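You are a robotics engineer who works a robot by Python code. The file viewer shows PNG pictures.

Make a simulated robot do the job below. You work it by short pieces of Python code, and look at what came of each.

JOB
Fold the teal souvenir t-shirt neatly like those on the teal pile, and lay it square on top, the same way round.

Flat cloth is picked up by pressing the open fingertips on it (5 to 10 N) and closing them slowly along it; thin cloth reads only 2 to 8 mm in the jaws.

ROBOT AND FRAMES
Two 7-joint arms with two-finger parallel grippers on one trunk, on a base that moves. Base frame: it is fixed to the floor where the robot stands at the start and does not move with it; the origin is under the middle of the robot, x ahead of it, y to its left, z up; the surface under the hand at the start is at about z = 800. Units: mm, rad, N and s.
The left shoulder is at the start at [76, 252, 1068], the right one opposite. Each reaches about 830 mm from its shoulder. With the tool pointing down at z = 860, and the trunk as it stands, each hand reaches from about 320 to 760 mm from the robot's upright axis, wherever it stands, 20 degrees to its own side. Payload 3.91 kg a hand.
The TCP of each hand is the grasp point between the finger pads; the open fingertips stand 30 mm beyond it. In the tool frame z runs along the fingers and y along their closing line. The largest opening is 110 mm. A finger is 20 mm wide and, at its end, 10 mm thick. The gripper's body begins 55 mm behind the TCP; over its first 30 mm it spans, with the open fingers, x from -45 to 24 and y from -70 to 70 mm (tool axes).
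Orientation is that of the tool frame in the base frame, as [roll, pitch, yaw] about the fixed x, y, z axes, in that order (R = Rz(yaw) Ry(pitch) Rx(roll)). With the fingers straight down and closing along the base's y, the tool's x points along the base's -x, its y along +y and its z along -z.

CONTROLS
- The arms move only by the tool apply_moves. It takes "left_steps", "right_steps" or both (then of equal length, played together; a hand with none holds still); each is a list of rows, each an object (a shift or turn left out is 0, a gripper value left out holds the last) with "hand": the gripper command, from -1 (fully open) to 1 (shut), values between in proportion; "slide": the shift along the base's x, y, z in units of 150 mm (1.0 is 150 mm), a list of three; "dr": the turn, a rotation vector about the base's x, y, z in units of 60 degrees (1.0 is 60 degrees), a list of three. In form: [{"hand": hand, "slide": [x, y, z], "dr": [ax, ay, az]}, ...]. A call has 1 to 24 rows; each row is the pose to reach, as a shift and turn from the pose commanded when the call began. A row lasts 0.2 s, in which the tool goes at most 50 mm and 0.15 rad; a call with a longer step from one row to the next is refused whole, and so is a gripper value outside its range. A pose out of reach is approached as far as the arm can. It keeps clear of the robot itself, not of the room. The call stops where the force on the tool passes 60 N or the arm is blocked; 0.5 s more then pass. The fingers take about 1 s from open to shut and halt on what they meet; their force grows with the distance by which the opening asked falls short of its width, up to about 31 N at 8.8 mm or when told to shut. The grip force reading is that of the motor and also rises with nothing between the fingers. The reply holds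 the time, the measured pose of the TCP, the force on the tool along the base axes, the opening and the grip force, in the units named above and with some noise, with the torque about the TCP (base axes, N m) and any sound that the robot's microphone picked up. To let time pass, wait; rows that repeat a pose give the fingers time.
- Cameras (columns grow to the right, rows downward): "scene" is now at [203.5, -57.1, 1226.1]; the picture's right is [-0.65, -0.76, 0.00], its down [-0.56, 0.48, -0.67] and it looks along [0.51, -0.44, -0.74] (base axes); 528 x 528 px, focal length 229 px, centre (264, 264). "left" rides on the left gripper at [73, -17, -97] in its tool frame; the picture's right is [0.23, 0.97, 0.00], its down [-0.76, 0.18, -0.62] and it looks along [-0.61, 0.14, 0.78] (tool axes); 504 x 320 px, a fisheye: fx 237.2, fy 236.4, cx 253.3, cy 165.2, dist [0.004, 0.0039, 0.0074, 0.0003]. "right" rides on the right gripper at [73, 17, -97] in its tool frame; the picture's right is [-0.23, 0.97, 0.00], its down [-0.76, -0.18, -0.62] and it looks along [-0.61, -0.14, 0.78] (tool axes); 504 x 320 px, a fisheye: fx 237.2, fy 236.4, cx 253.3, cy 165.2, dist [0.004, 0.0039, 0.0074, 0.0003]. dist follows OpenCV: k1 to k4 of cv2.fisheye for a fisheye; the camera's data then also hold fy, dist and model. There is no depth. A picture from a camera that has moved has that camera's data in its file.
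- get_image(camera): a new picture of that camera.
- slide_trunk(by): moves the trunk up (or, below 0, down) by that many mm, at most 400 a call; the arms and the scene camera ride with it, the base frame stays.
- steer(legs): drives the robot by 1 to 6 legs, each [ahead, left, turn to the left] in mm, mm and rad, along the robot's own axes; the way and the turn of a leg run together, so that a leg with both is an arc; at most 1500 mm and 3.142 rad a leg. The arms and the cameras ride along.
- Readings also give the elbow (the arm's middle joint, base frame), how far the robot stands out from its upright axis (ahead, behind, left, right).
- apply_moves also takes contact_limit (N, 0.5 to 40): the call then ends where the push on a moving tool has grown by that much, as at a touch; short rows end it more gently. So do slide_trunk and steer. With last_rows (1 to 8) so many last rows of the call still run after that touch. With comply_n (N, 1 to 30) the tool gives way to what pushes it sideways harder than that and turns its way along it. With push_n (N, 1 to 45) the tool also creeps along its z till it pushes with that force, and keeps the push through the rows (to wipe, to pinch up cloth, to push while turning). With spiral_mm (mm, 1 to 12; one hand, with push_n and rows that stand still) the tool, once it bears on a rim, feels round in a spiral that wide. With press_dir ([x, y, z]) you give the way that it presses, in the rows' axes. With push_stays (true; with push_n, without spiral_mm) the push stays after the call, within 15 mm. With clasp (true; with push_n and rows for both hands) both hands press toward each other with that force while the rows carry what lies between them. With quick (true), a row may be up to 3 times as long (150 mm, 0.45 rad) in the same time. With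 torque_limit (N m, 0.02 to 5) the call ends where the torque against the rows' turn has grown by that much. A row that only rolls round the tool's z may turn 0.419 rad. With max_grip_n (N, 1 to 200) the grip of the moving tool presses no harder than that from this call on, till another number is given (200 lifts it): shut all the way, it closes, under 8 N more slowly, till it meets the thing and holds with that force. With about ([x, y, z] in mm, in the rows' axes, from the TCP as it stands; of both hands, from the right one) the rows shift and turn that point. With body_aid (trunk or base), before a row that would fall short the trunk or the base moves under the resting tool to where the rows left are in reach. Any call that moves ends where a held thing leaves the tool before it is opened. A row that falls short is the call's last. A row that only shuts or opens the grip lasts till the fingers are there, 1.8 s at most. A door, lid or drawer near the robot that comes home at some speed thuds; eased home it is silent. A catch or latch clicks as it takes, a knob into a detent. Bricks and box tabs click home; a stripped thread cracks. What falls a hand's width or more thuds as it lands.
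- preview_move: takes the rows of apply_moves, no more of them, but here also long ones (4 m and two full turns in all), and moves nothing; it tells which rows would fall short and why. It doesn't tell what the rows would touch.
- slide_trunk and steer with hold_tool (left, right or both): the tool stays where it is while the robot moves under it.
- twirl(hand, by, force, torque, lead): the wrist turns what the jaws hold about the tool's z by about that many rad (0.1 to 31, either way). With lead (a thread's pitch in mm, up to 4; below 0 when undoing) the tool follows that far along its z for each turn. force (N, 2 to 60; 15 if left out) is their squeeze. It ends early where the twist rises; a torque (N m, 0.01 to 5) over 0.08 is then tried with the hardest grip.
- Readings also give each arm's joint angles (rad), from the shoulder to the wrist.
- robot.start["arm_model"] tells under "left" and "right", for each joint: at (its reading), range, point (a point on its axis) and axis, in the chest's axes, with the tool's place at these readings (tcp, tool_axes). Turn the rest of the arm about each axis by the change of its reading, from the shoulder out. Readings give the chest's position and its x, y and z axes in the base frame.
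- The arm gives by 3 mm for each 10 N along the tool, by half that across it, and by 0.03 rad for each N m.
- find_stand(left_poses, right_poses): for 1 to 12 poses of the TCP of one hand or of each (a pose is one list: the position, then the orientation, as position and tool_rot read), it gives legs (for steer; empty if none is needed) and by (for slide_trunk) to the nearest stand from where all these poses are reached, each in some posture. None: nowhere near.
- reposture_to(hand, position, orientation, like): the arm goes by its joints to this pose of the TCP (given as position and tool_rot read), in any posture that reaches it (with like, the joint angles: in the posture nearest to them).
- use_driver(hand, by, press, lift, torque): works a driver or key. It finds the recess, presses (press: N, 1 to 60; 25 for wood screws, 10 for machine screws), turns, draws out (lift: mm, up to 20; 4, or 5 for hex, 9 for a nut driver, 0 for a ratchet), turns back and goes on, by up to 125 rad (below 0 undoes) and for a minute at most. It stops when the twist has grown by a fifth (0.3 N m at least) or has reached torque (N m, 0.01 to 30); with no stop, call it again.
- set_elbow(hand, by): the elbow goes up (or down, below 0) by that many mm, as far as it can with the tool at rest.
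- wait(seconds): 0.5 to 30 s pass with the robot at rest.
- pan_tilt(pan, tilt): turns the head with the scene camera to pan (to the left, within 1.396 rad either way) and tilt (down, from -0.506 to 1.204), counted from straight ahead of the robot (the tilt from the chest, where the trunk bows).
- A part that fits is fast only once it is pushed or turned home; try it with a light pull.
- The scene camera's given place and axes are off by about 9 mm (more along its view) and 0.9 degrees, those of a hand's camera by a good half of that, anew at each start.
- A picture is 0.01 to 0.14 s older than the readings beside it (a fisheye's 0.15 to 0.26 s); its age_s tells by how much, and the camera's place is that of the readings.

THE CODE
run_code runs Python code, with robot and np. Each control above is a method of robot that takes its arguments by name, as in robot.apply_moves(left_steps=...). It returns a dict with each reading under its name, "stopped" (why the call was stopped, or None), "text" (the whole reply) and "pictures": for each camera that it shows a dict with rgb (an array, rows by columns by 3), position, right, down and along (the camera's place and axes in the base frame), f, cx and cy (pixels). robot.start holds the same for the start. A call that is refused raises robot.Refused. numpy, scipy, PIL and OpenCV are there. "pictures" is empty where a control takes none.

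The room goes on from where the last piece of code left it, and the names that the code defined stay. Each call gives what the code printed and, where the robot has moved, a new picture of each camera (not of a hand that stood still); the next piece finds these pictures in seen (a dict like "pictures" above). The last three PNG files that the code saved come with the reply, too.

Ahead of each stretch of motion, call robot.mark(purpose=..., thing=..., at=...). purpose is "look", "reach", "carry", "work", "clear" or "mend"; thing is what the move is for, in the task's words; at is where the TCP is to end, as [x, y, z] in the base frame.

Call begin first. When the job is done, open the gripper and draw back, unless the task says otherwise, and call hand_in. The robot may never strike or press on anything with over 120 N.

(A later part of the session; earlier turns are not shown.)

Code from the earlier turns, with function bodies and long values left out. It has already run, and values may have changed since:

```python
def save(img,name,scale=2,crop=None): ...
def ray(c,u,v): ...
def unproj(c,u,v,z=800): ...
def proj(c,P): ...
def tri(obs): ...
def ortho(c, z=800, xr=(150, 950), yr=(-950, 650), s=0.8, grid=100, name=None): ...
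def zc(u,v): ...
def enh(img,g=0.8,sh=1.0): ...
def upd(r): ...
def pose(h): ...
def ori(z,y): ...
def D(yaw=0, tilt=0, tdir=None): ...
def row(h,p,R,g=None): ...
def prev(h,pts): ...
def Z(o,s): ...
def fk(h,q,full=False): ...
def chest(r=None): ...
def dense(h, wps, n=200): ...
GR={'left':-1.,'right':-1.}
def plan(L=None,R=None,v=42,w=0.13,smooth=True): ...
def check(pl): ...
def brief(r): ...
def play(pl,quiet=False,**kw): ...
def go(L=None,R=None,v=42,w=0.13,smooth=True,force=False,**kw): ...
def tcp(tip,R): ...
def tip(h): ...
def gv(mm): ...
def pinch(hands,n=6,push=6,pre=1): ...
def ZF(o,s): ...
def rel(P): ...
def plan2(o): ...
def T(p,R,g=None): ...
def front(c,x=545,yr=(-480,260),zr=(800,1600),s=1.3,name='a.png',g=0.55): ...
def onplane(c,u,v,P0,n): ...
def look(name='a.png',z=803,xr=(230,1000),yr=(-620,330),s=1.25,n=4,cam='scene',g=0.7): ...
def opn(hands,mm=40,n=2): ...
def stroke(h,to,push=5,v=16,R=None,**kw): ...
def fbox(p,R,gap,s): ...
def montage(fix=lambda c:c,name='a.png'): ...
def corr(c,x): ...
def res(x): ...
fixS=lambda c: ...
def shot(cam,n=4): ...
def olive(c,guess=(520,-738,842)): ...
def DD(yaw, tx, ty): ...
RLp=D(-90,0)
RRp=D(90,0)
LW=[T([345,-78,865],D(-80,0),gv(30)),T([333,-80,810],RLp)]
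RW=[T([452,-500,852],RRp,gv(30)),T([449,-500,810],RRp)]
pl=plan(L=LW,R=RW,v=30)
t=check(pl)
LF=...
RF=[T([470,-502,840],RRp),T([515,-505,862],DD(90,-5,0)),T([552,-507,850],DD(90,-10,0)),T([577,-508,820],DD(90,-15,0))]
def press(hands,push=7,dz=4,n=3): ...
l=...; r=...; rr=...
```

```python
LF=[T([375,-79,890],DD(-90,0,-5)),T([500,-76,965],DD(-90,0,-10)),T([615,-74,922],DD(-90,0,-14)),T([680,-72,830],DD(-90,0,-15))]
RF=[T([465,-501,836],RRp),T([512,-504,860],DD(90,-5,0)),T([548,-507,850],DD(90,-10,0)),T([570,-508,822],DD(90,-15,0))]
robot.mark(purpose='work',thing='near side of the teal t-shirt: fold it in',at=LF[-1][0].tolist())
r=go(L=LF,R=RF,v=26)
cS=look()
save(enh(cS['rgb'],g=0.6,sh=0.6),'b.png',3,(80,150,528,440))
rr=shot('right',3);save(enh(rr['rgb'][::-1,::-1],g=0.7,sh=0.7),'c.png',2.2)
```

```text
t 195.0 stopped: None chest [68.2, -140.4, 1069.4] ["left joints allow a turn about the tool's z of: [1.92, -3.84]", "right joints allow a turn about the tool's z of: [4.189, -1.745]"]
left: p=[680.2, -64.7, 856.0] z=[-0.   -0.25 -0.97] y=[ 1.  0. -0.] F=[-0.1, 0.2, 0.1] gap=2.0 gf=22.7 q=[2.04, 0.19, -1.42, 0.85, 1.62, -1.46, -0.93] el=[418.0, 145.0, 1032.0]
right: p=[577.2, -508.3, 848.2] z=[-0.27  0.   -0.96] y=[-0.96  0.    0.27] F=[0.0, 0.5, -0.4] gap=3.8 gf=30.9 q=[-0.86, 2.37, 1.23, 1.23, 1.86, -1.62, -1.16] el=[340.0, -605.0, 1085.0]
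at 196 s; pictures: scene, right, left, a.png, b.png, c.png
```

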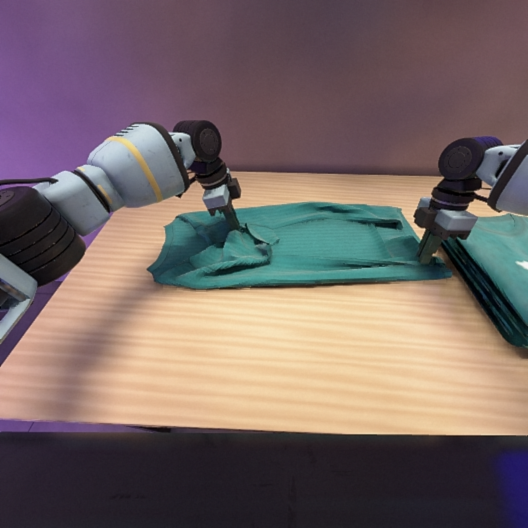

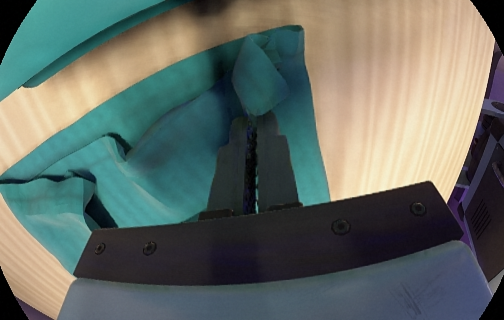

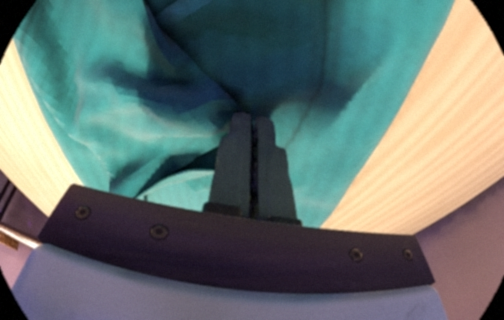

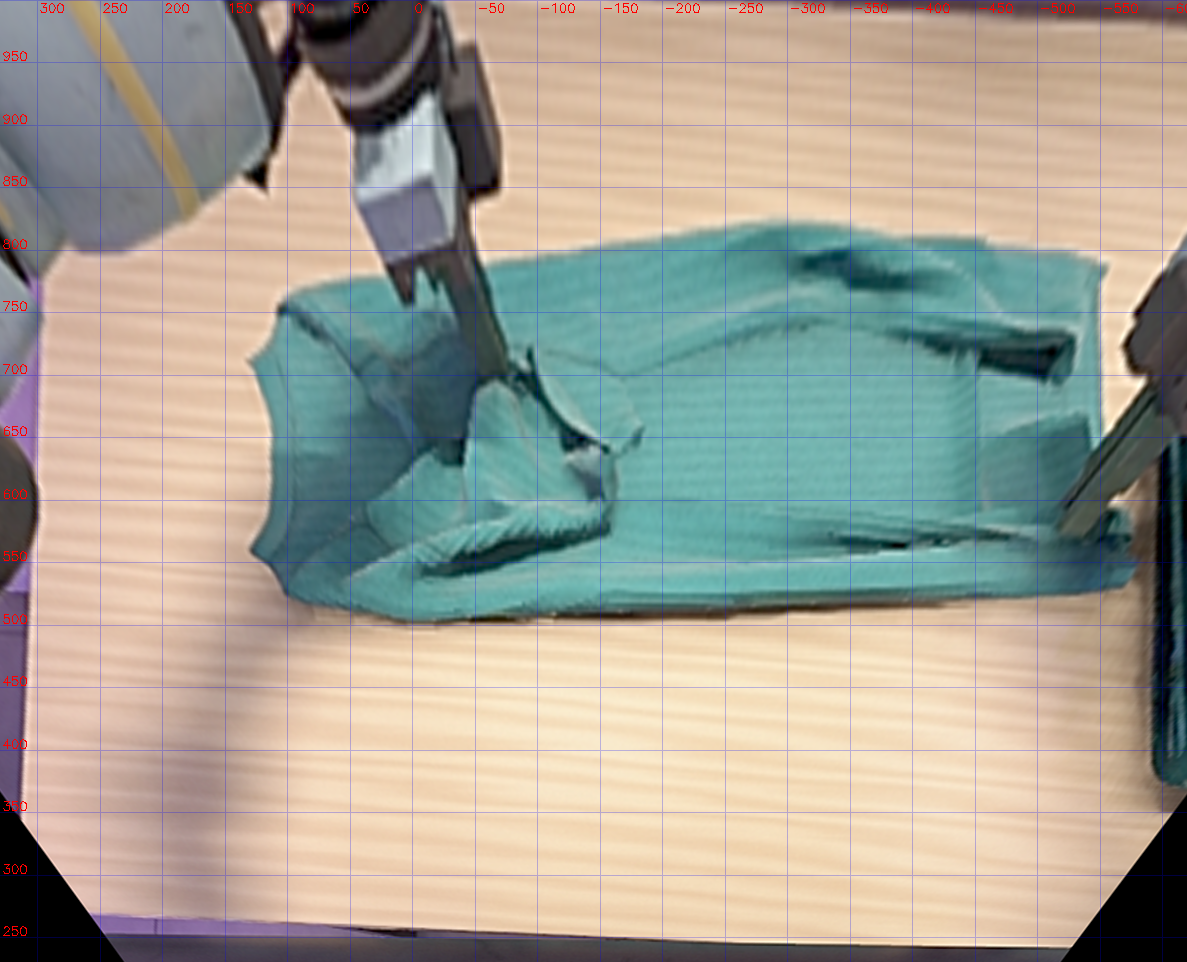

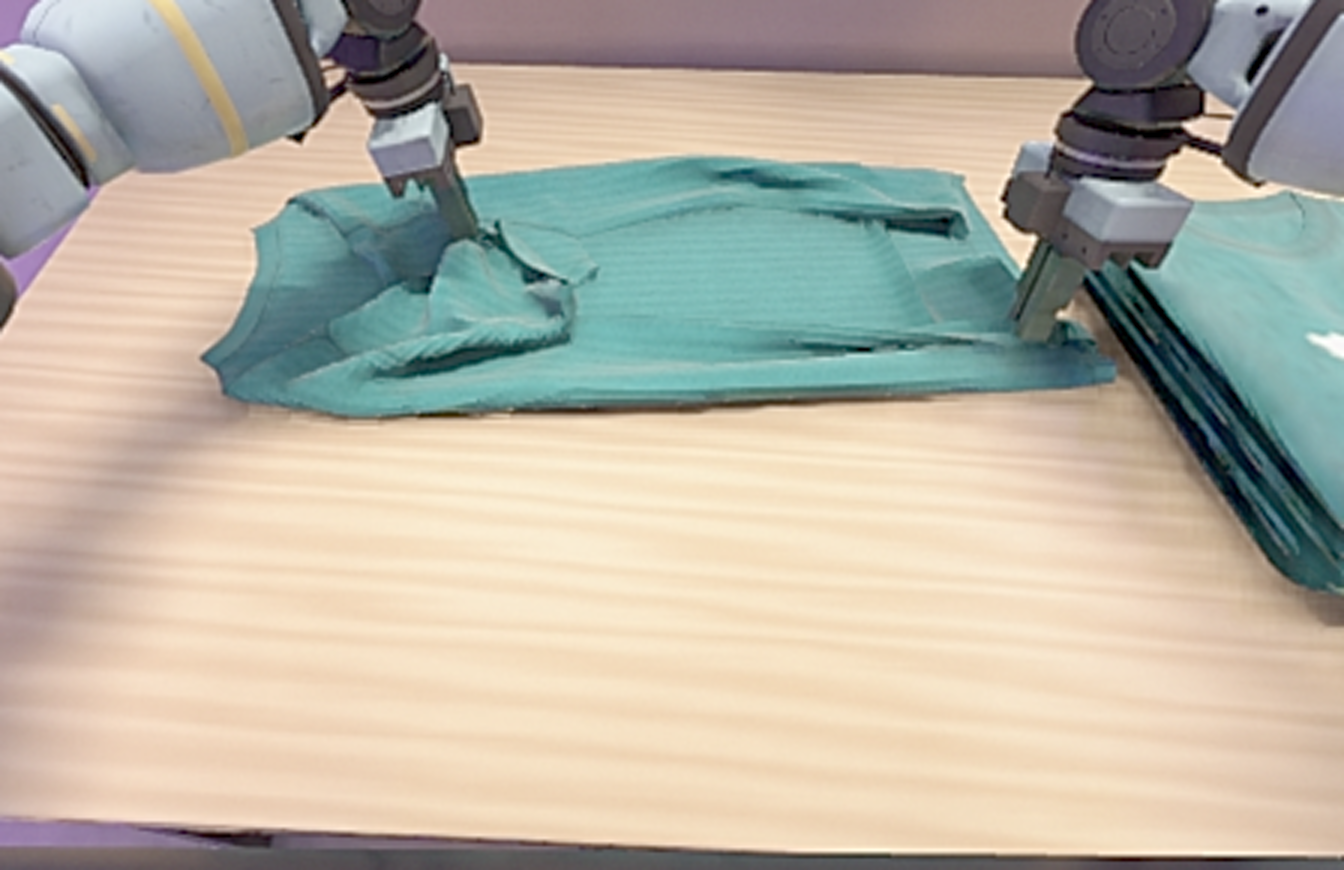

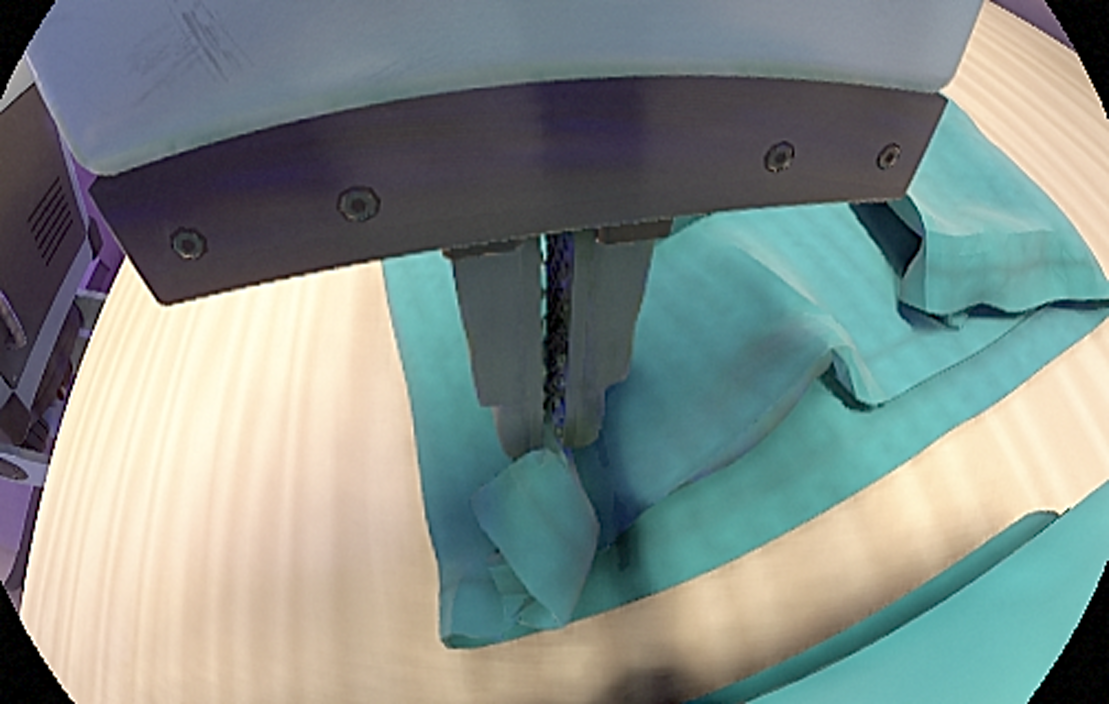

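```python
l=shot('left',5);lS=l
ortho(dict(l,rgb=enh(l['rgb'],g=0.7,sh=0.9)),z=812,xr=(460,840),yr=(-240,120),s=2.6,grid=20,name='a.png')
save(enh(cS['rgb'],g=0.6,sh=0.8),'b.png',8,(135,200,295,300))
```

```text
at 196 s; pictures: a.png, b.png
```

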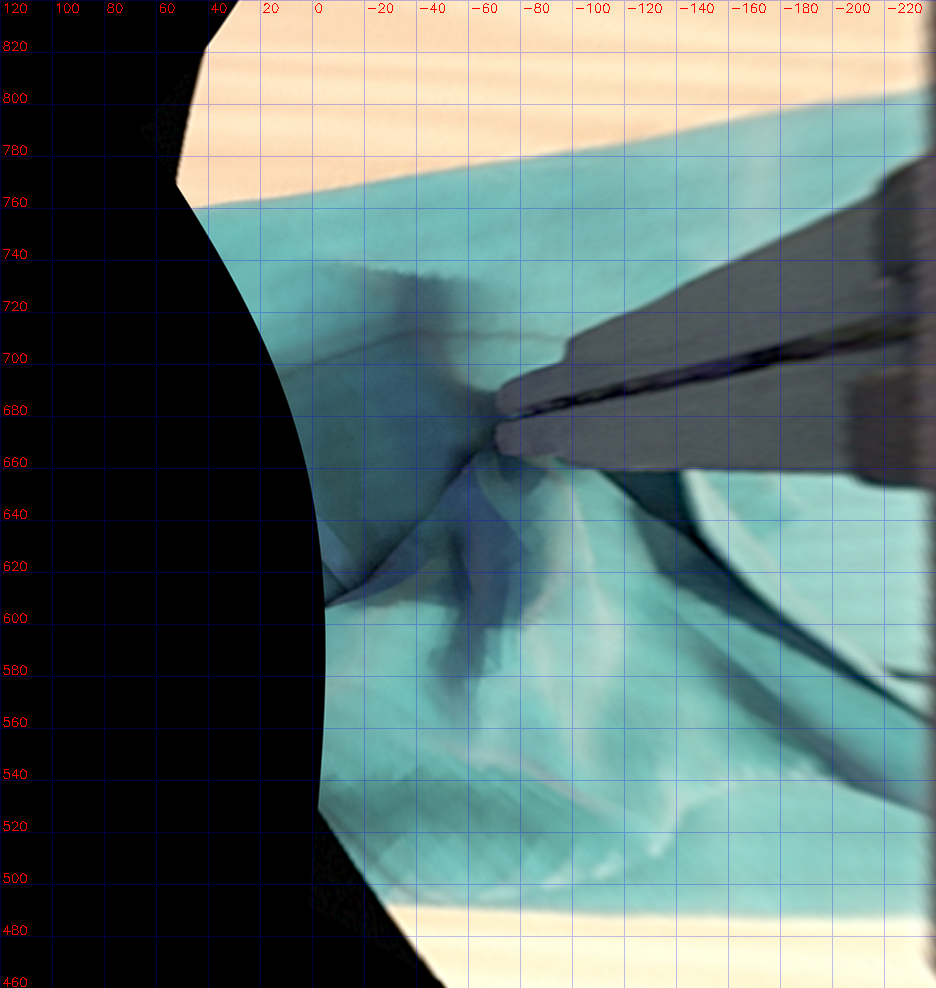

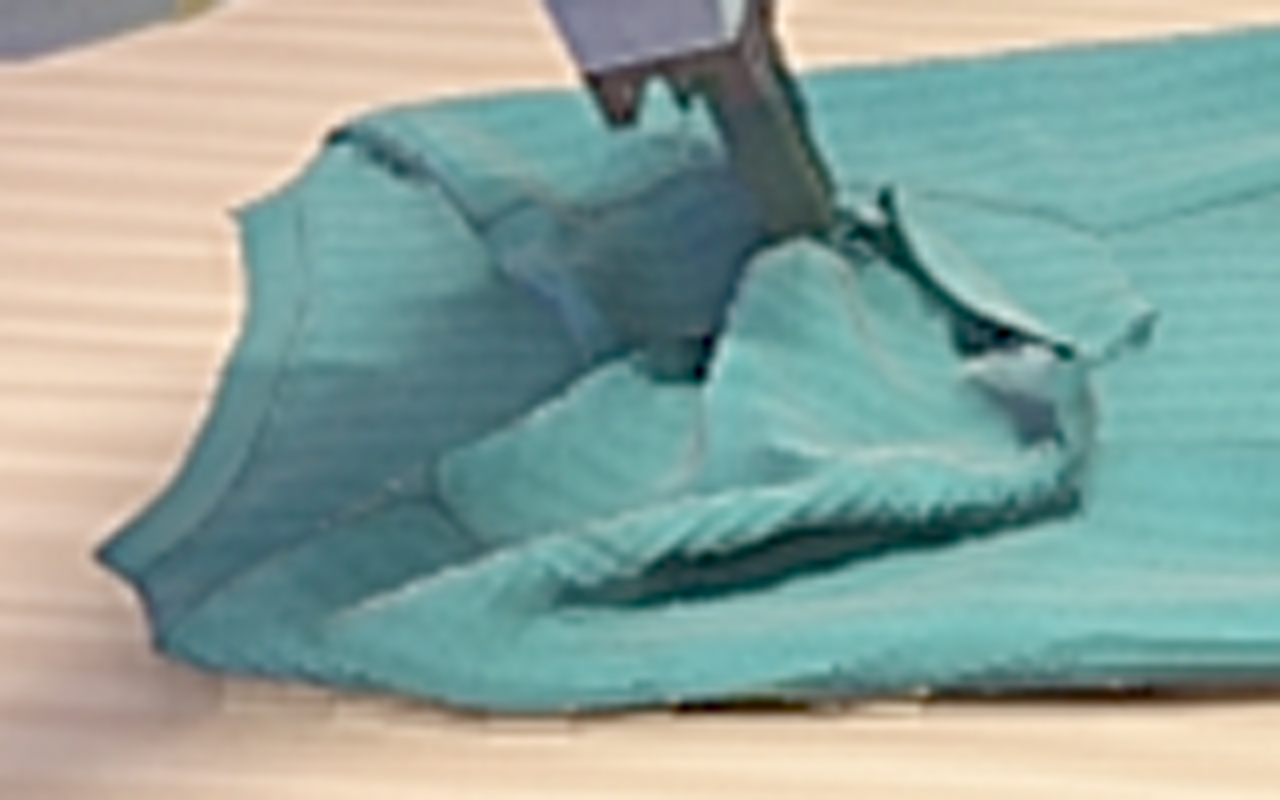

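```python
robot.mark(purpose='mend',thing='near sleeve of the teal t-shirt',at=[668,-42,858])
LF=[T([630,-60,895],DD(-88,0,-14)),T([540,-52,945],DD(-85,3,-12)),T([462,-55,945],DD(-80,6,-10))]
r=go(L=LF,v=26)
cT=look(n=2)
save(enh(cT['rgb'],g=0.6,sh=0.6),'b.png',5,(110,170,330,320))
l=shot('left',3);save(enh(l['rgb'][::-1,::-1],g=0.7,sh=0.9),'c.png',2.2)
```

```text
t 198.8 stopped: None chest [68.2, -140.4, 1069.6] ["left joints allow a turn about the tool's z of: [2.967, -2.967]"]
left: p=[458.8, -49.0, 974.6] z=[ 0.1  -0.18 -0.98] y=[0.98 0.17 0.07] F=[0.3, -0.4, -0.1] gap=2.0 gf=22.7 q=[2.22, 0.62, -1.34, 2.04, 1.68, -1.59, 0.04] el=[374.0, 279.0, 1089.0]
right: p=[577.0, -508.2, 848.1] z=[-0.27  0.   -0.96] y=[-0.96  0.    0.27] F=[0.1, 0.9, -0.3] gap=3.8 gf=31.0 q=[-0.86, 2.37, 1.23, 1.23, 1.86, -1.62, -1.16] el=[340.0, -605.0, 1085.0]
at 200 s; pictures: scene, left, a.png, b.png, c.png
```

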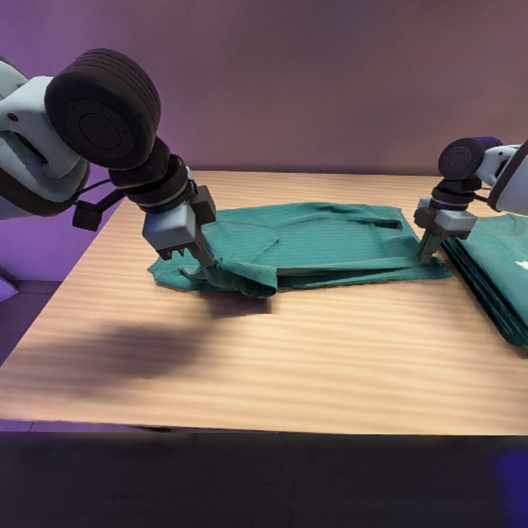

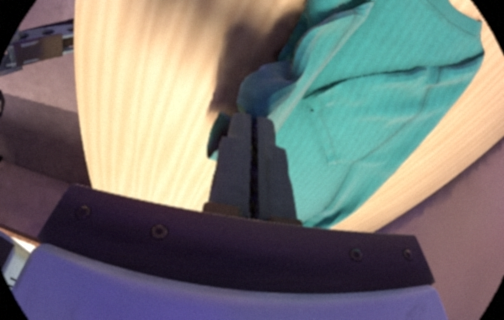

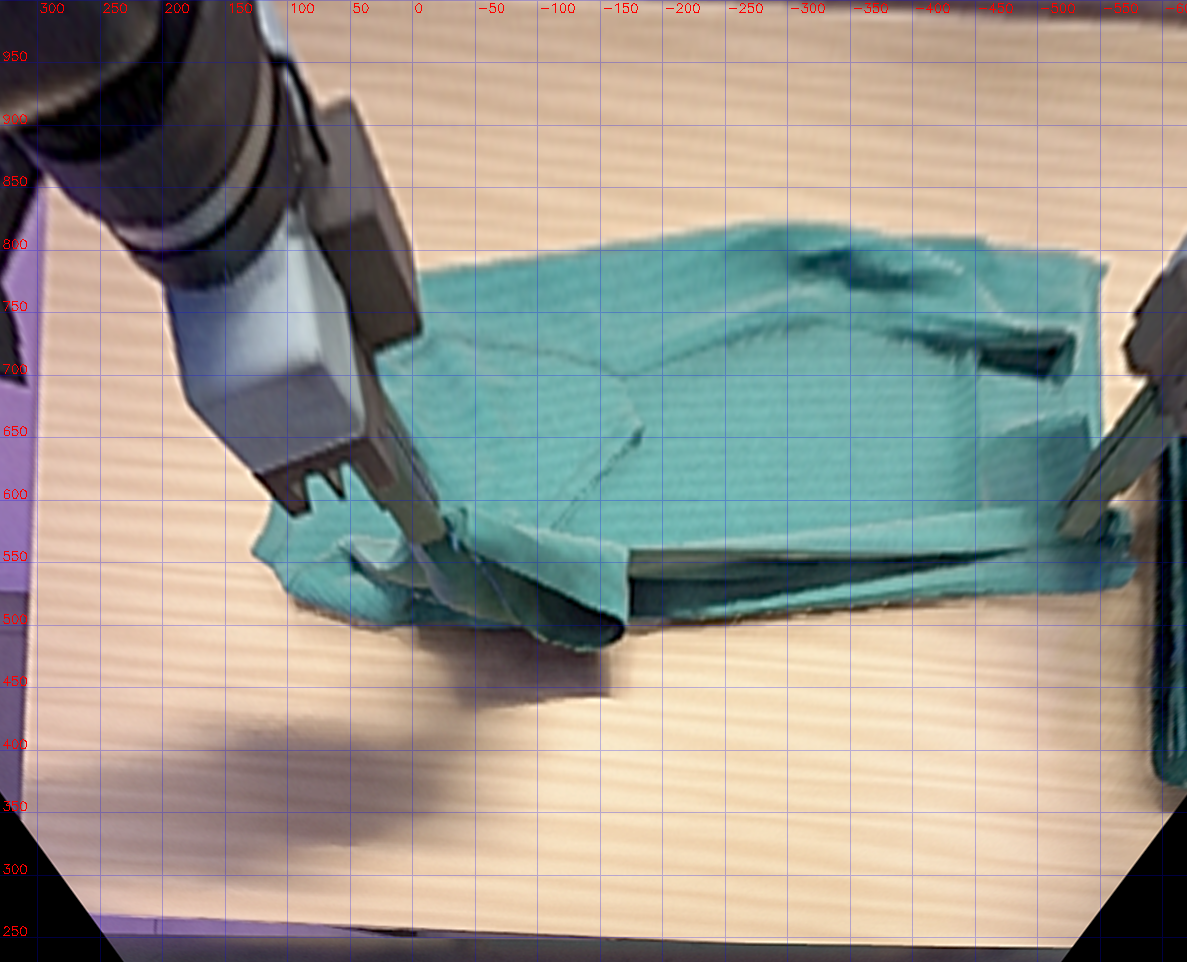

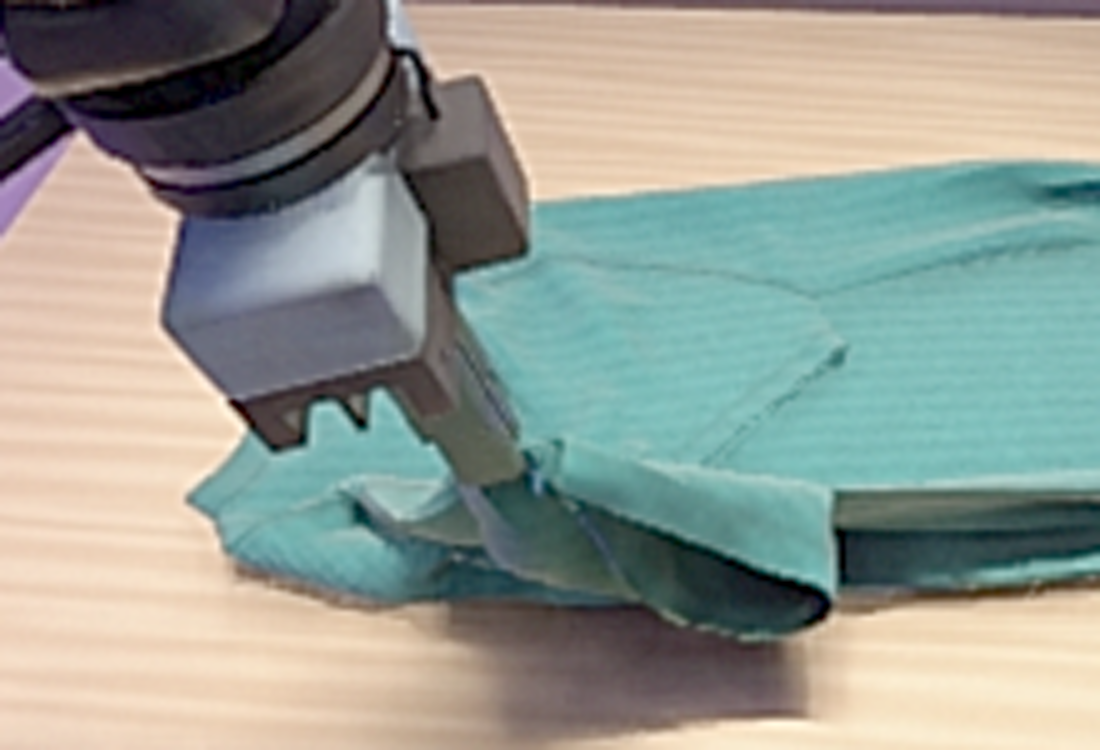

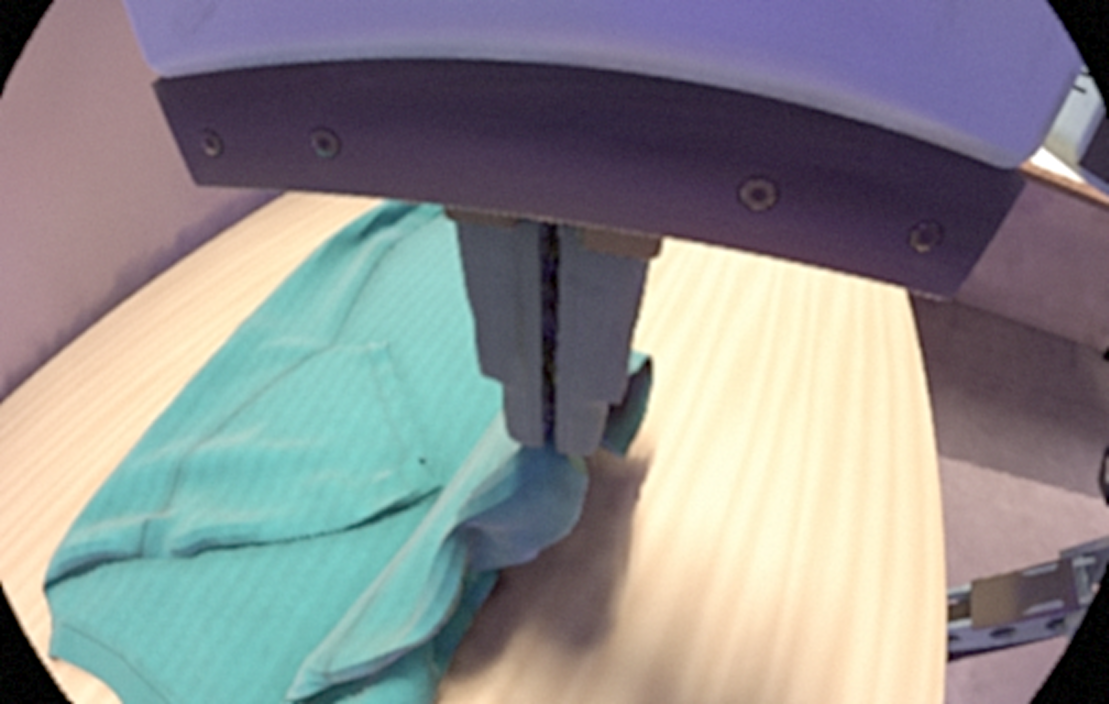

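```python
r=go(L=[T([425,-72,900],DD(-85,4,-8)),T([402,-86,848],DD(-90,6,-5))],v=22)
cT=look(n=2)
l=shot('left',3);save(enh(l['rgb'][::-1,::-1],g=0.7,sh=0.9),'c.png',2.2)
```

```text
t 202.0 stopped: None chest [68.2, -140.3, 1069.3] ["left joints allow a turn about the tool's z of: [3.142, -2.967]"]
left: p=[398.7, -83.4, 877.9] z=[ 0.1  -0.09 -0.99] y=[ 0.99 -0.    0.1 ] F=[-0.2, -0.1, -0.1] gap=2.0 gf=22.6 q=[2.11, 0.49, -1.52, 2.21, 1.46, -1.55, 0.14] el=[395.0, 241.0, 1051.0]
right: p=[577.1, -508.1, 848.3] z=[-0.27  0.   -0.96] y=[-0.96  0.    0.27] F=[0.0, 0.7, -0.3] gap=3.8 gf=31.2 q=[-0.86, 2.37, 1.23, 1.23, 1.86, -1.62, -1.16] el=[340.0, -606.0, 1085.0]
at 202 s; pictures: scene, left, a.png, c.png
```

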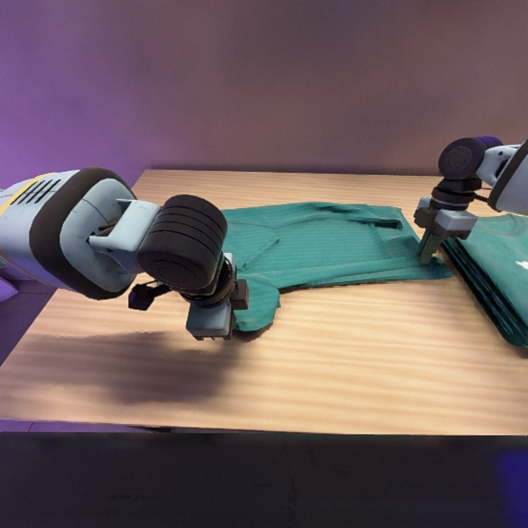

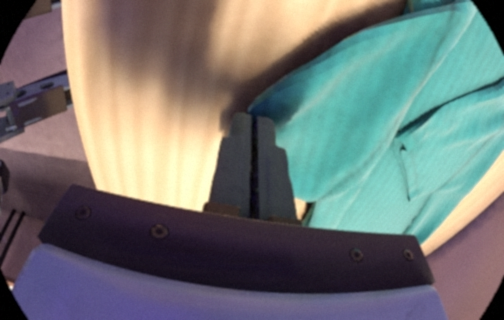

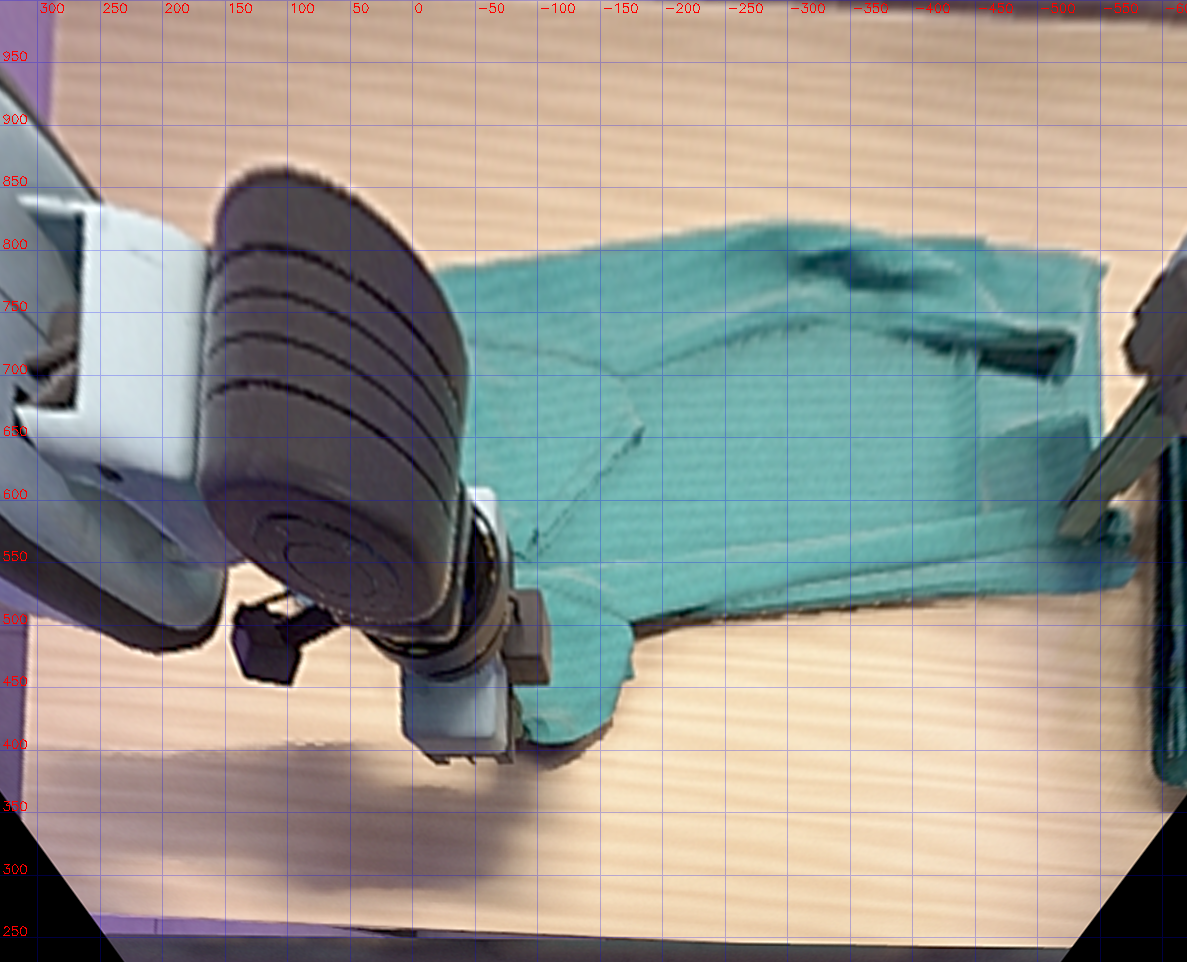

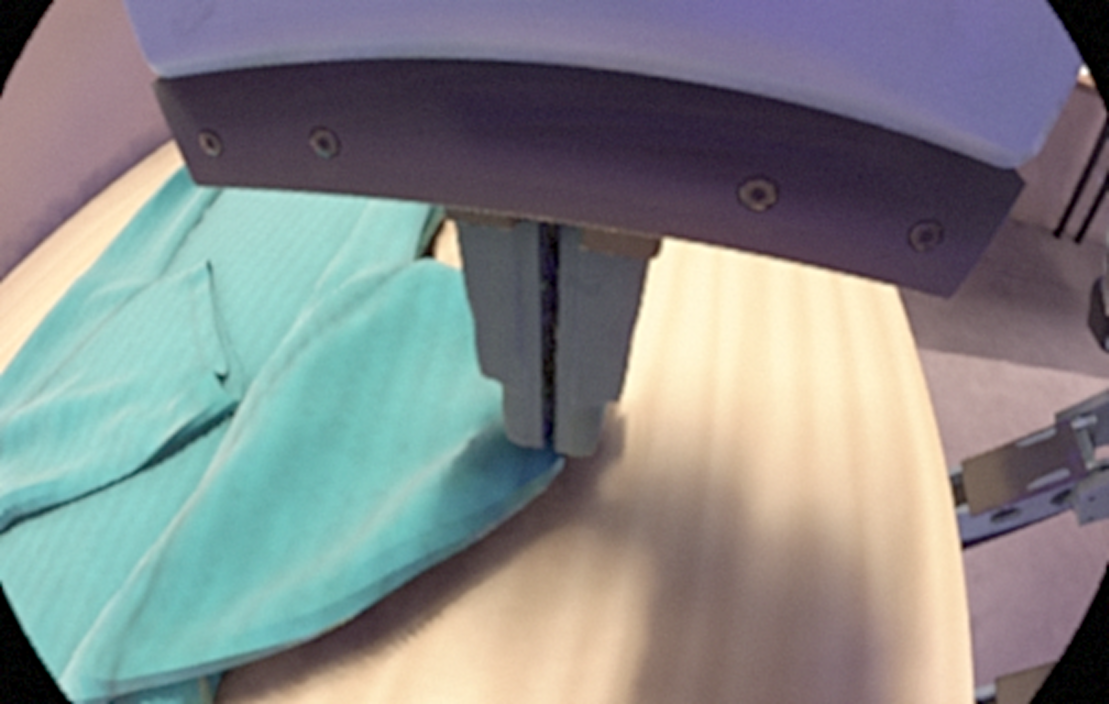

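```python
r=go(L=[T([372,-80,845],DD(-90,3,-5)),T([338,-70,832],DD(-90,0,-5))],R=[T([545,-505,848],DD(90,-10,0)),T([505,-500,852],DD(90,-4,0))],v=20)
cT=look(n=2)
l=shot('left',3);save(enh(l['rgb'][::-1,::-1],g=0.7,sh=0.9),'c.png',2.2)
```

```text
t 203.8 stopped: None chest [68.4, -140.4, 1069.0] ["left joints allow a turn about the tool's z of: [3.142, -2.793]", "right joints allow a turn about the tool's z of: [3.84, -2.094]"]
left: p=[338.1, -67.5, 861.5] z=[ 0.   -0.08 -1.  ] y=[1. 0. 0.] F=[-0.1, 0.3, 0.1] gap=2.0 gf=22.8 q=[2.07, 0.53, -1.53, 2.36, 1.5, -1.54, 0.27] el=[389.0, 252.0, 1038.0]
right: p=[506.8, -500.1, 881.1] z=[-0.08 -0.   -1.  ] y=[-1.    0.    0.08] F=[0.3, -0.2, -0.2] gap=3.6 gf=31.3 q=[-0.73, 2.08, 1.25, 1.78, 1.73, -1.53, -0.89] el=[265.0, -670.0, 1100.0]
at 204 s; pictures: scene, right, left, a.png, c.png
```

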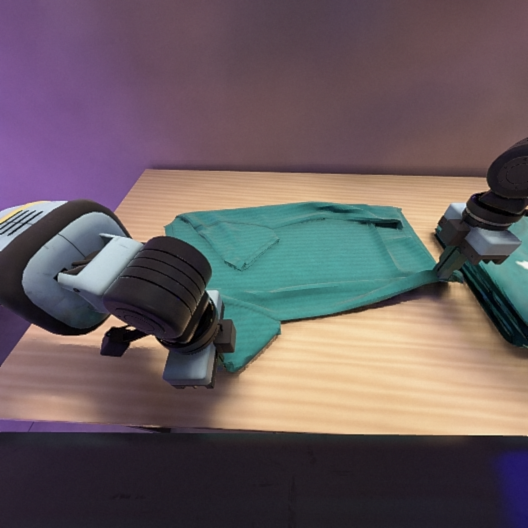

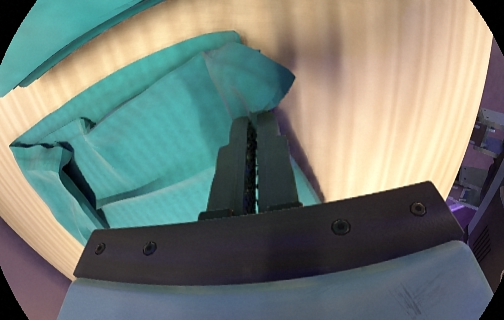

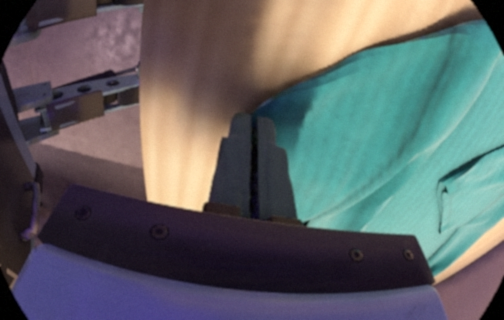

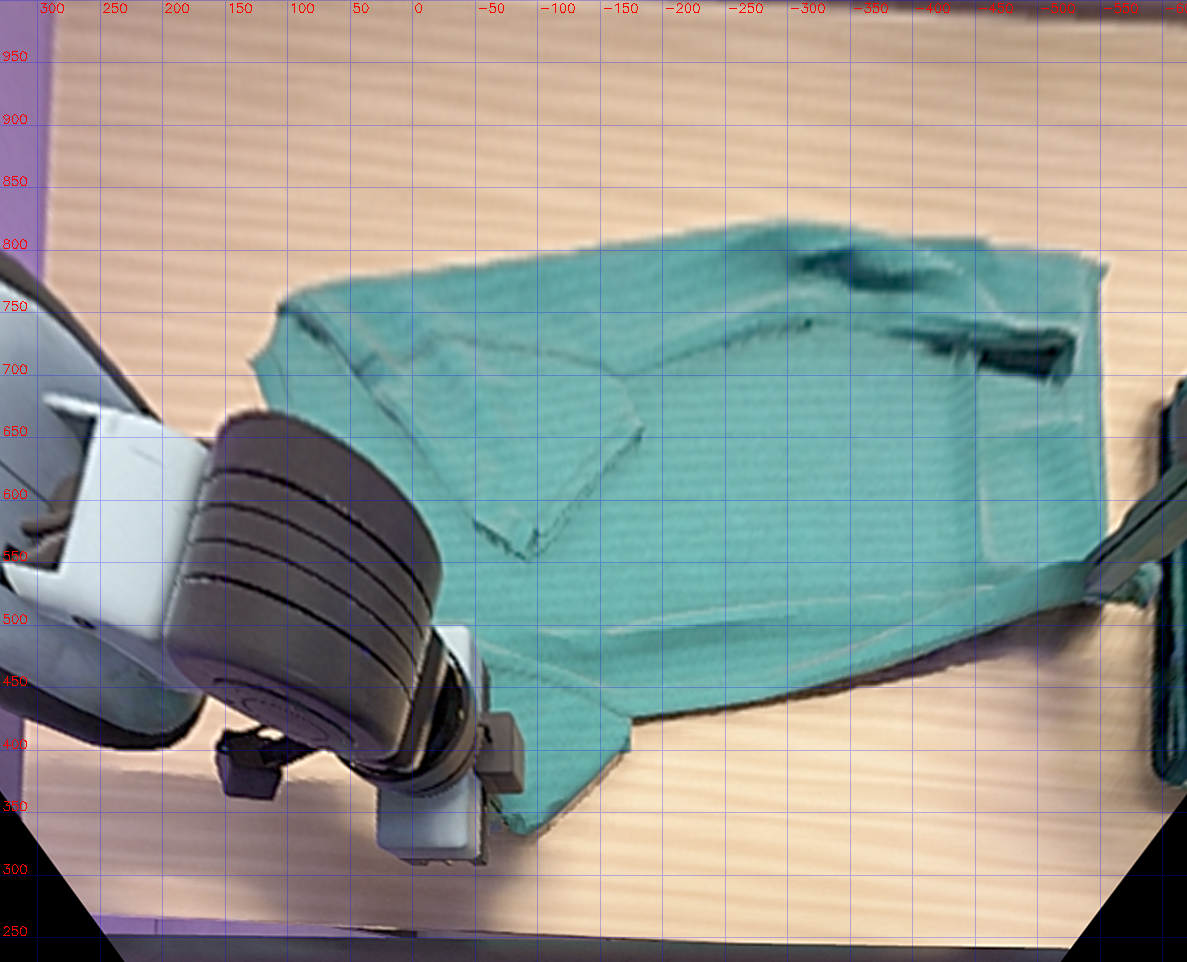

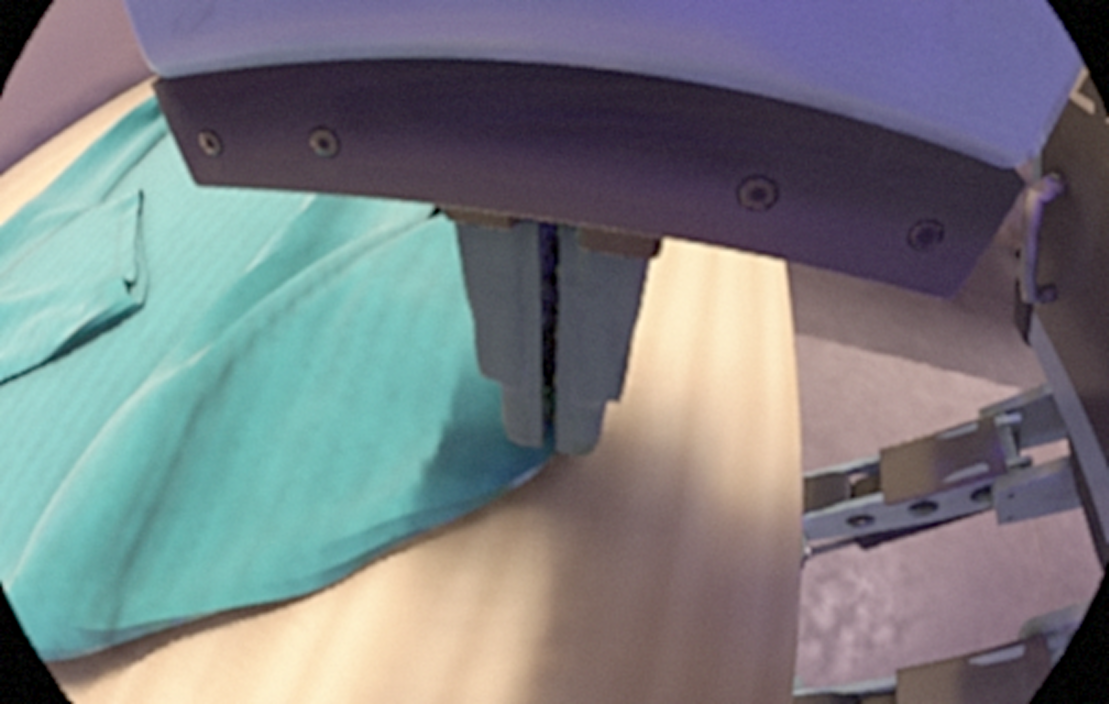

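```python
robot.mark(purpose='work',thing='near side of the teal t-shirt: fold it in',at=[680,-25,857])
LF=[T([385,-50,900],DD(-84,0,-6)),T([490,-32,958],DD(-72,0,-10)),T([600,-32,935],DD(-66,0,-13))]
RF=[T([505,-500,856],DD(90,-4,0)),T([520,-502,860],DD(90,-6,0)),T([552,-505,850],DD(90,-10,0))]
r=go(L=LF,R=RF,v=28)
cT=look(n=2)
save(enh(cT['rgb'],g=0.6,sh=0.6),'b.png',5,(110,170,330,320))
l=shot('left',3);save(enh(l['rgb'][::-1,::-1],g=0.7,sh=0.9),'c.png',2.2)
```

```text
t 206.9 stopped: None chest [68.4, -140.4, 1070.2] ["left joints allow a turn about the tool's z of: [2.793, -3.142]", "right joints allow a turn about the tool's z of: [4.189, -1.92]"]
left: p=[600.9, -24.9, 963.9] z=[-0.   -0.22 -0.97] y=[ 0.91  0.39 -0.09] F=[-0.1, -0.3, -0.3] gap=2.0 gf=22.9 q=[2.18, 0.48, -1.37, 1.39, 1.71, -1.62, -0.22] el=[396.0, 237.0, 1080.0]
right: p=[557.3, -504.8, 879.9] z=[-0.16  0.   -0.99] y=[-0.99  0.    0.16] F=[-0.2, 0.6, 0.0] gap=3.8 gf=31.1 q=[-0.78, 2.25, 1.24, 1.46, 1.82, -1.58, -1.04] el=[310.0, -634.0, 1103.0]
at 208 s; pictures: scene, right, left, a.png, b.png, c.png
```

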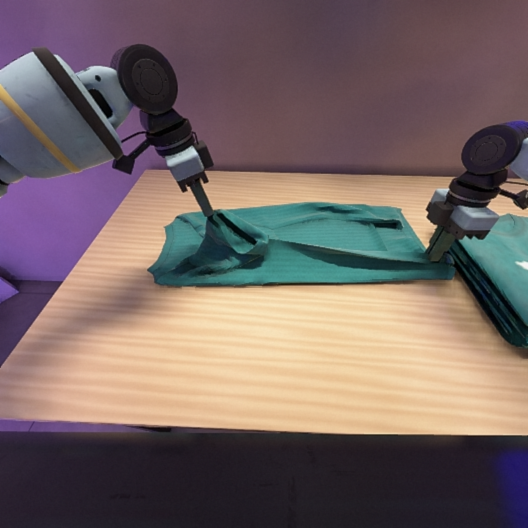

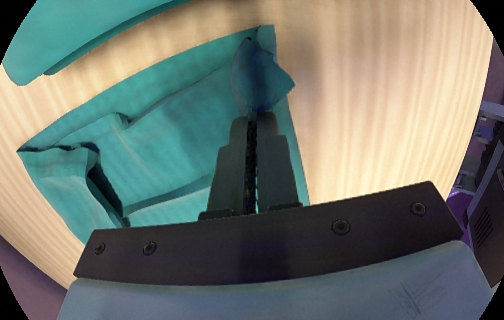

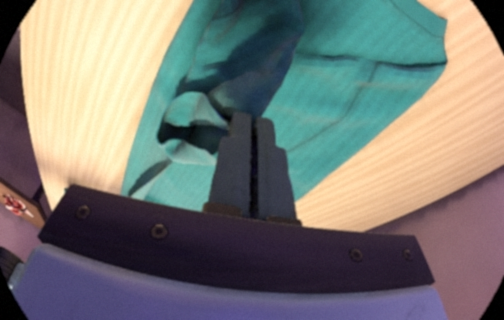

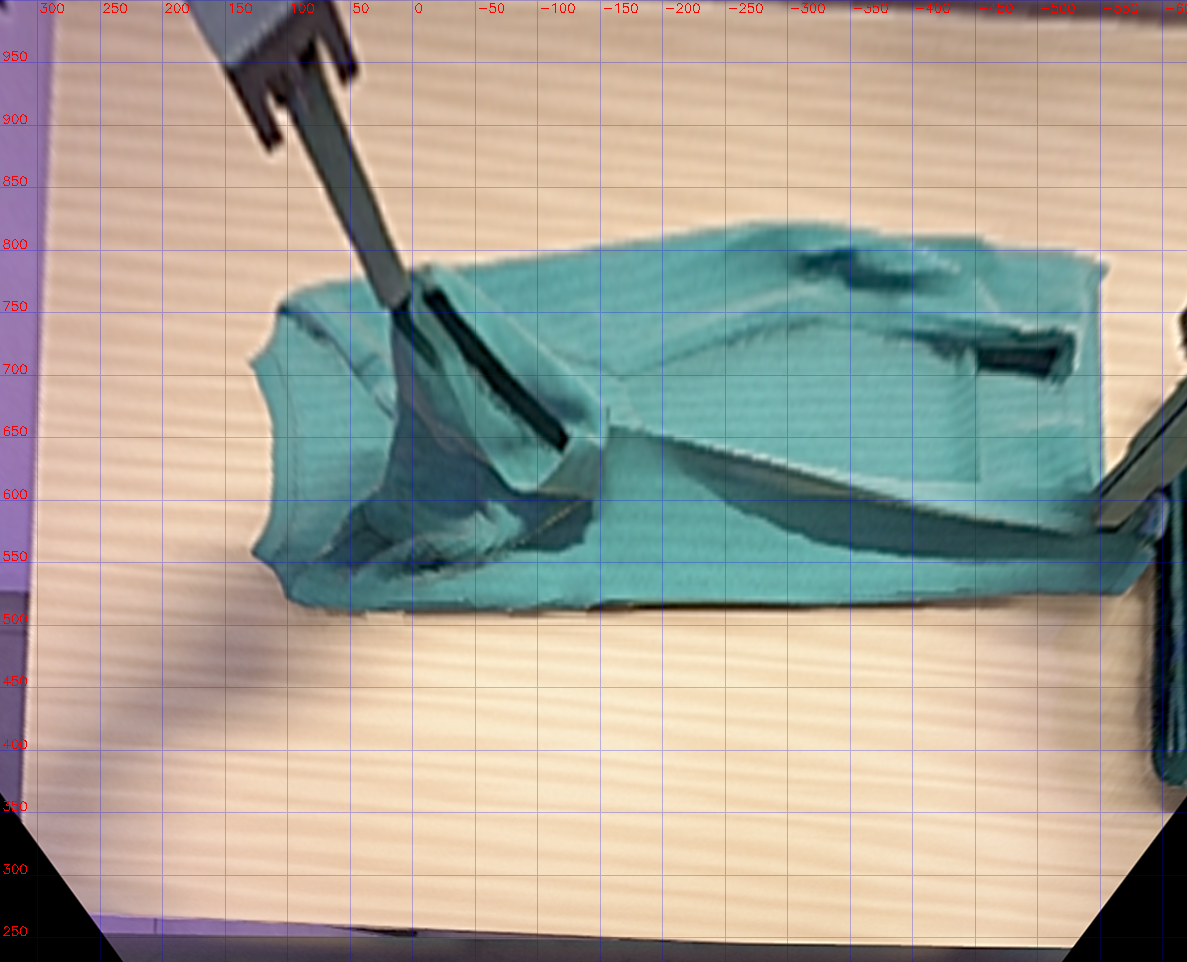

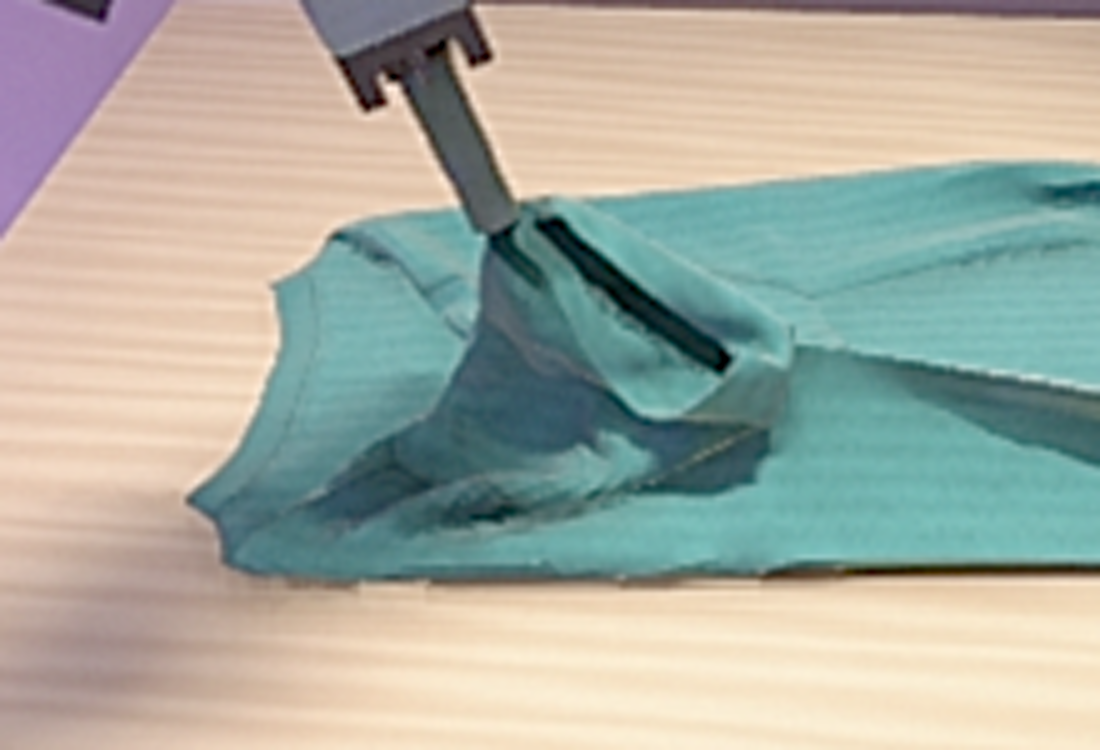

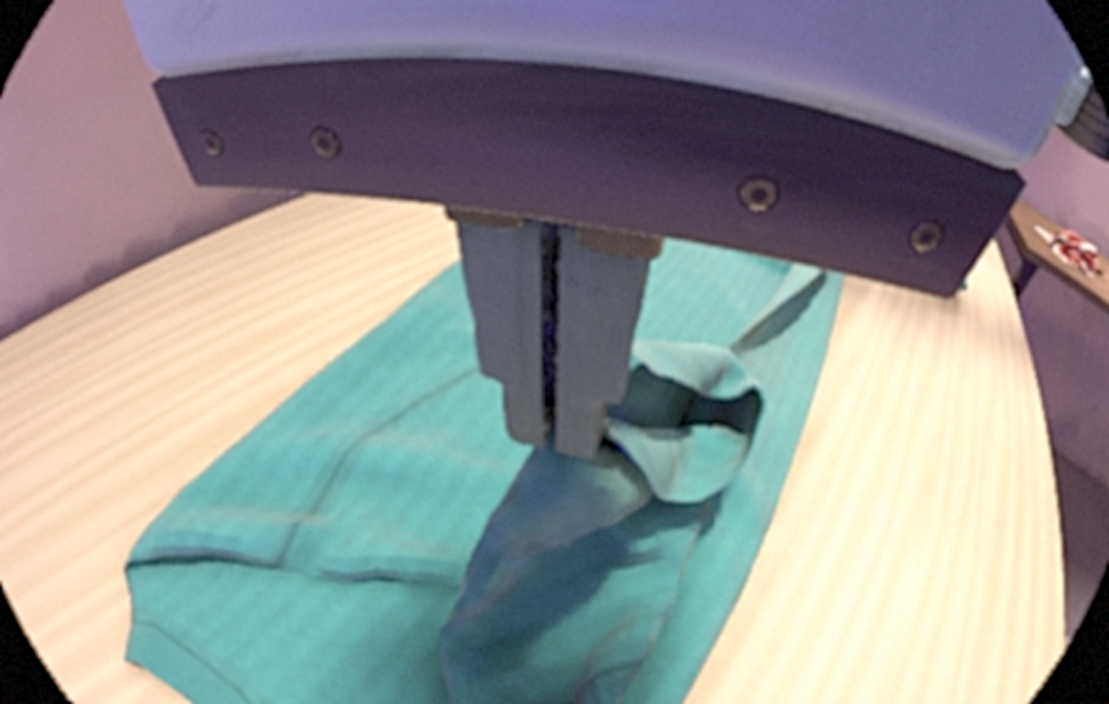

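```python
LF=[T([655,-45,890],DD(-60,0,-14)),T([686,-56,826],DD(-70,0,-15))]
RF=[T([564,-506,838],DD(90,-13,0)),T([570,-506,820],DD(90,-15,0))]
r=go(L=LF,R=RF,v=40)
cU=look(n=3)
save(enh(cU['rgb'],g=0.6,sh=0.6),'b.png',5,(110,170,330,320))
l=shot('left',3);save(enh(l['rgb'][::-1,::-1],g=0.7,sh=0.9),'c.png',2.2)
```

```text
t 209.2 stopped: None chest [68.4, -140.4, 1070.0] ["left joints allow a turn about the tool's z of: [2.269, -3.665]", "right joints allow a turn about the tool's z of: [4.189, -1.745]"]
left: p=[685.8, -48.4, 854.8] z=[ 0.   -0.26 -0.97] y=[ 0.94  0.34 -0.09] F=[0.0, -0.1, -0.1] gap=2.0 gf=23.2 q=[2.05, 0.22, -1.43, 0.83, 1.64, -1.45, -0.61] el=[417.0, 153.0, 1033.0]
right: p=[577.8, -506.6, 849.2] z=[-0.26 -0.   -0.97] y=[-0.97 -0.    0.26] F=[-0.4, 0.3, 0.0] gap=3.8 gf=31.2 q=[-0.86, 2.37, 1.22, 1.24, 1.86, -1.61, -1.15] el=[340.0, -605.0, 1088.0]
at 210 s; pictures: scene, right, left, a.png, b.png, c.png
```

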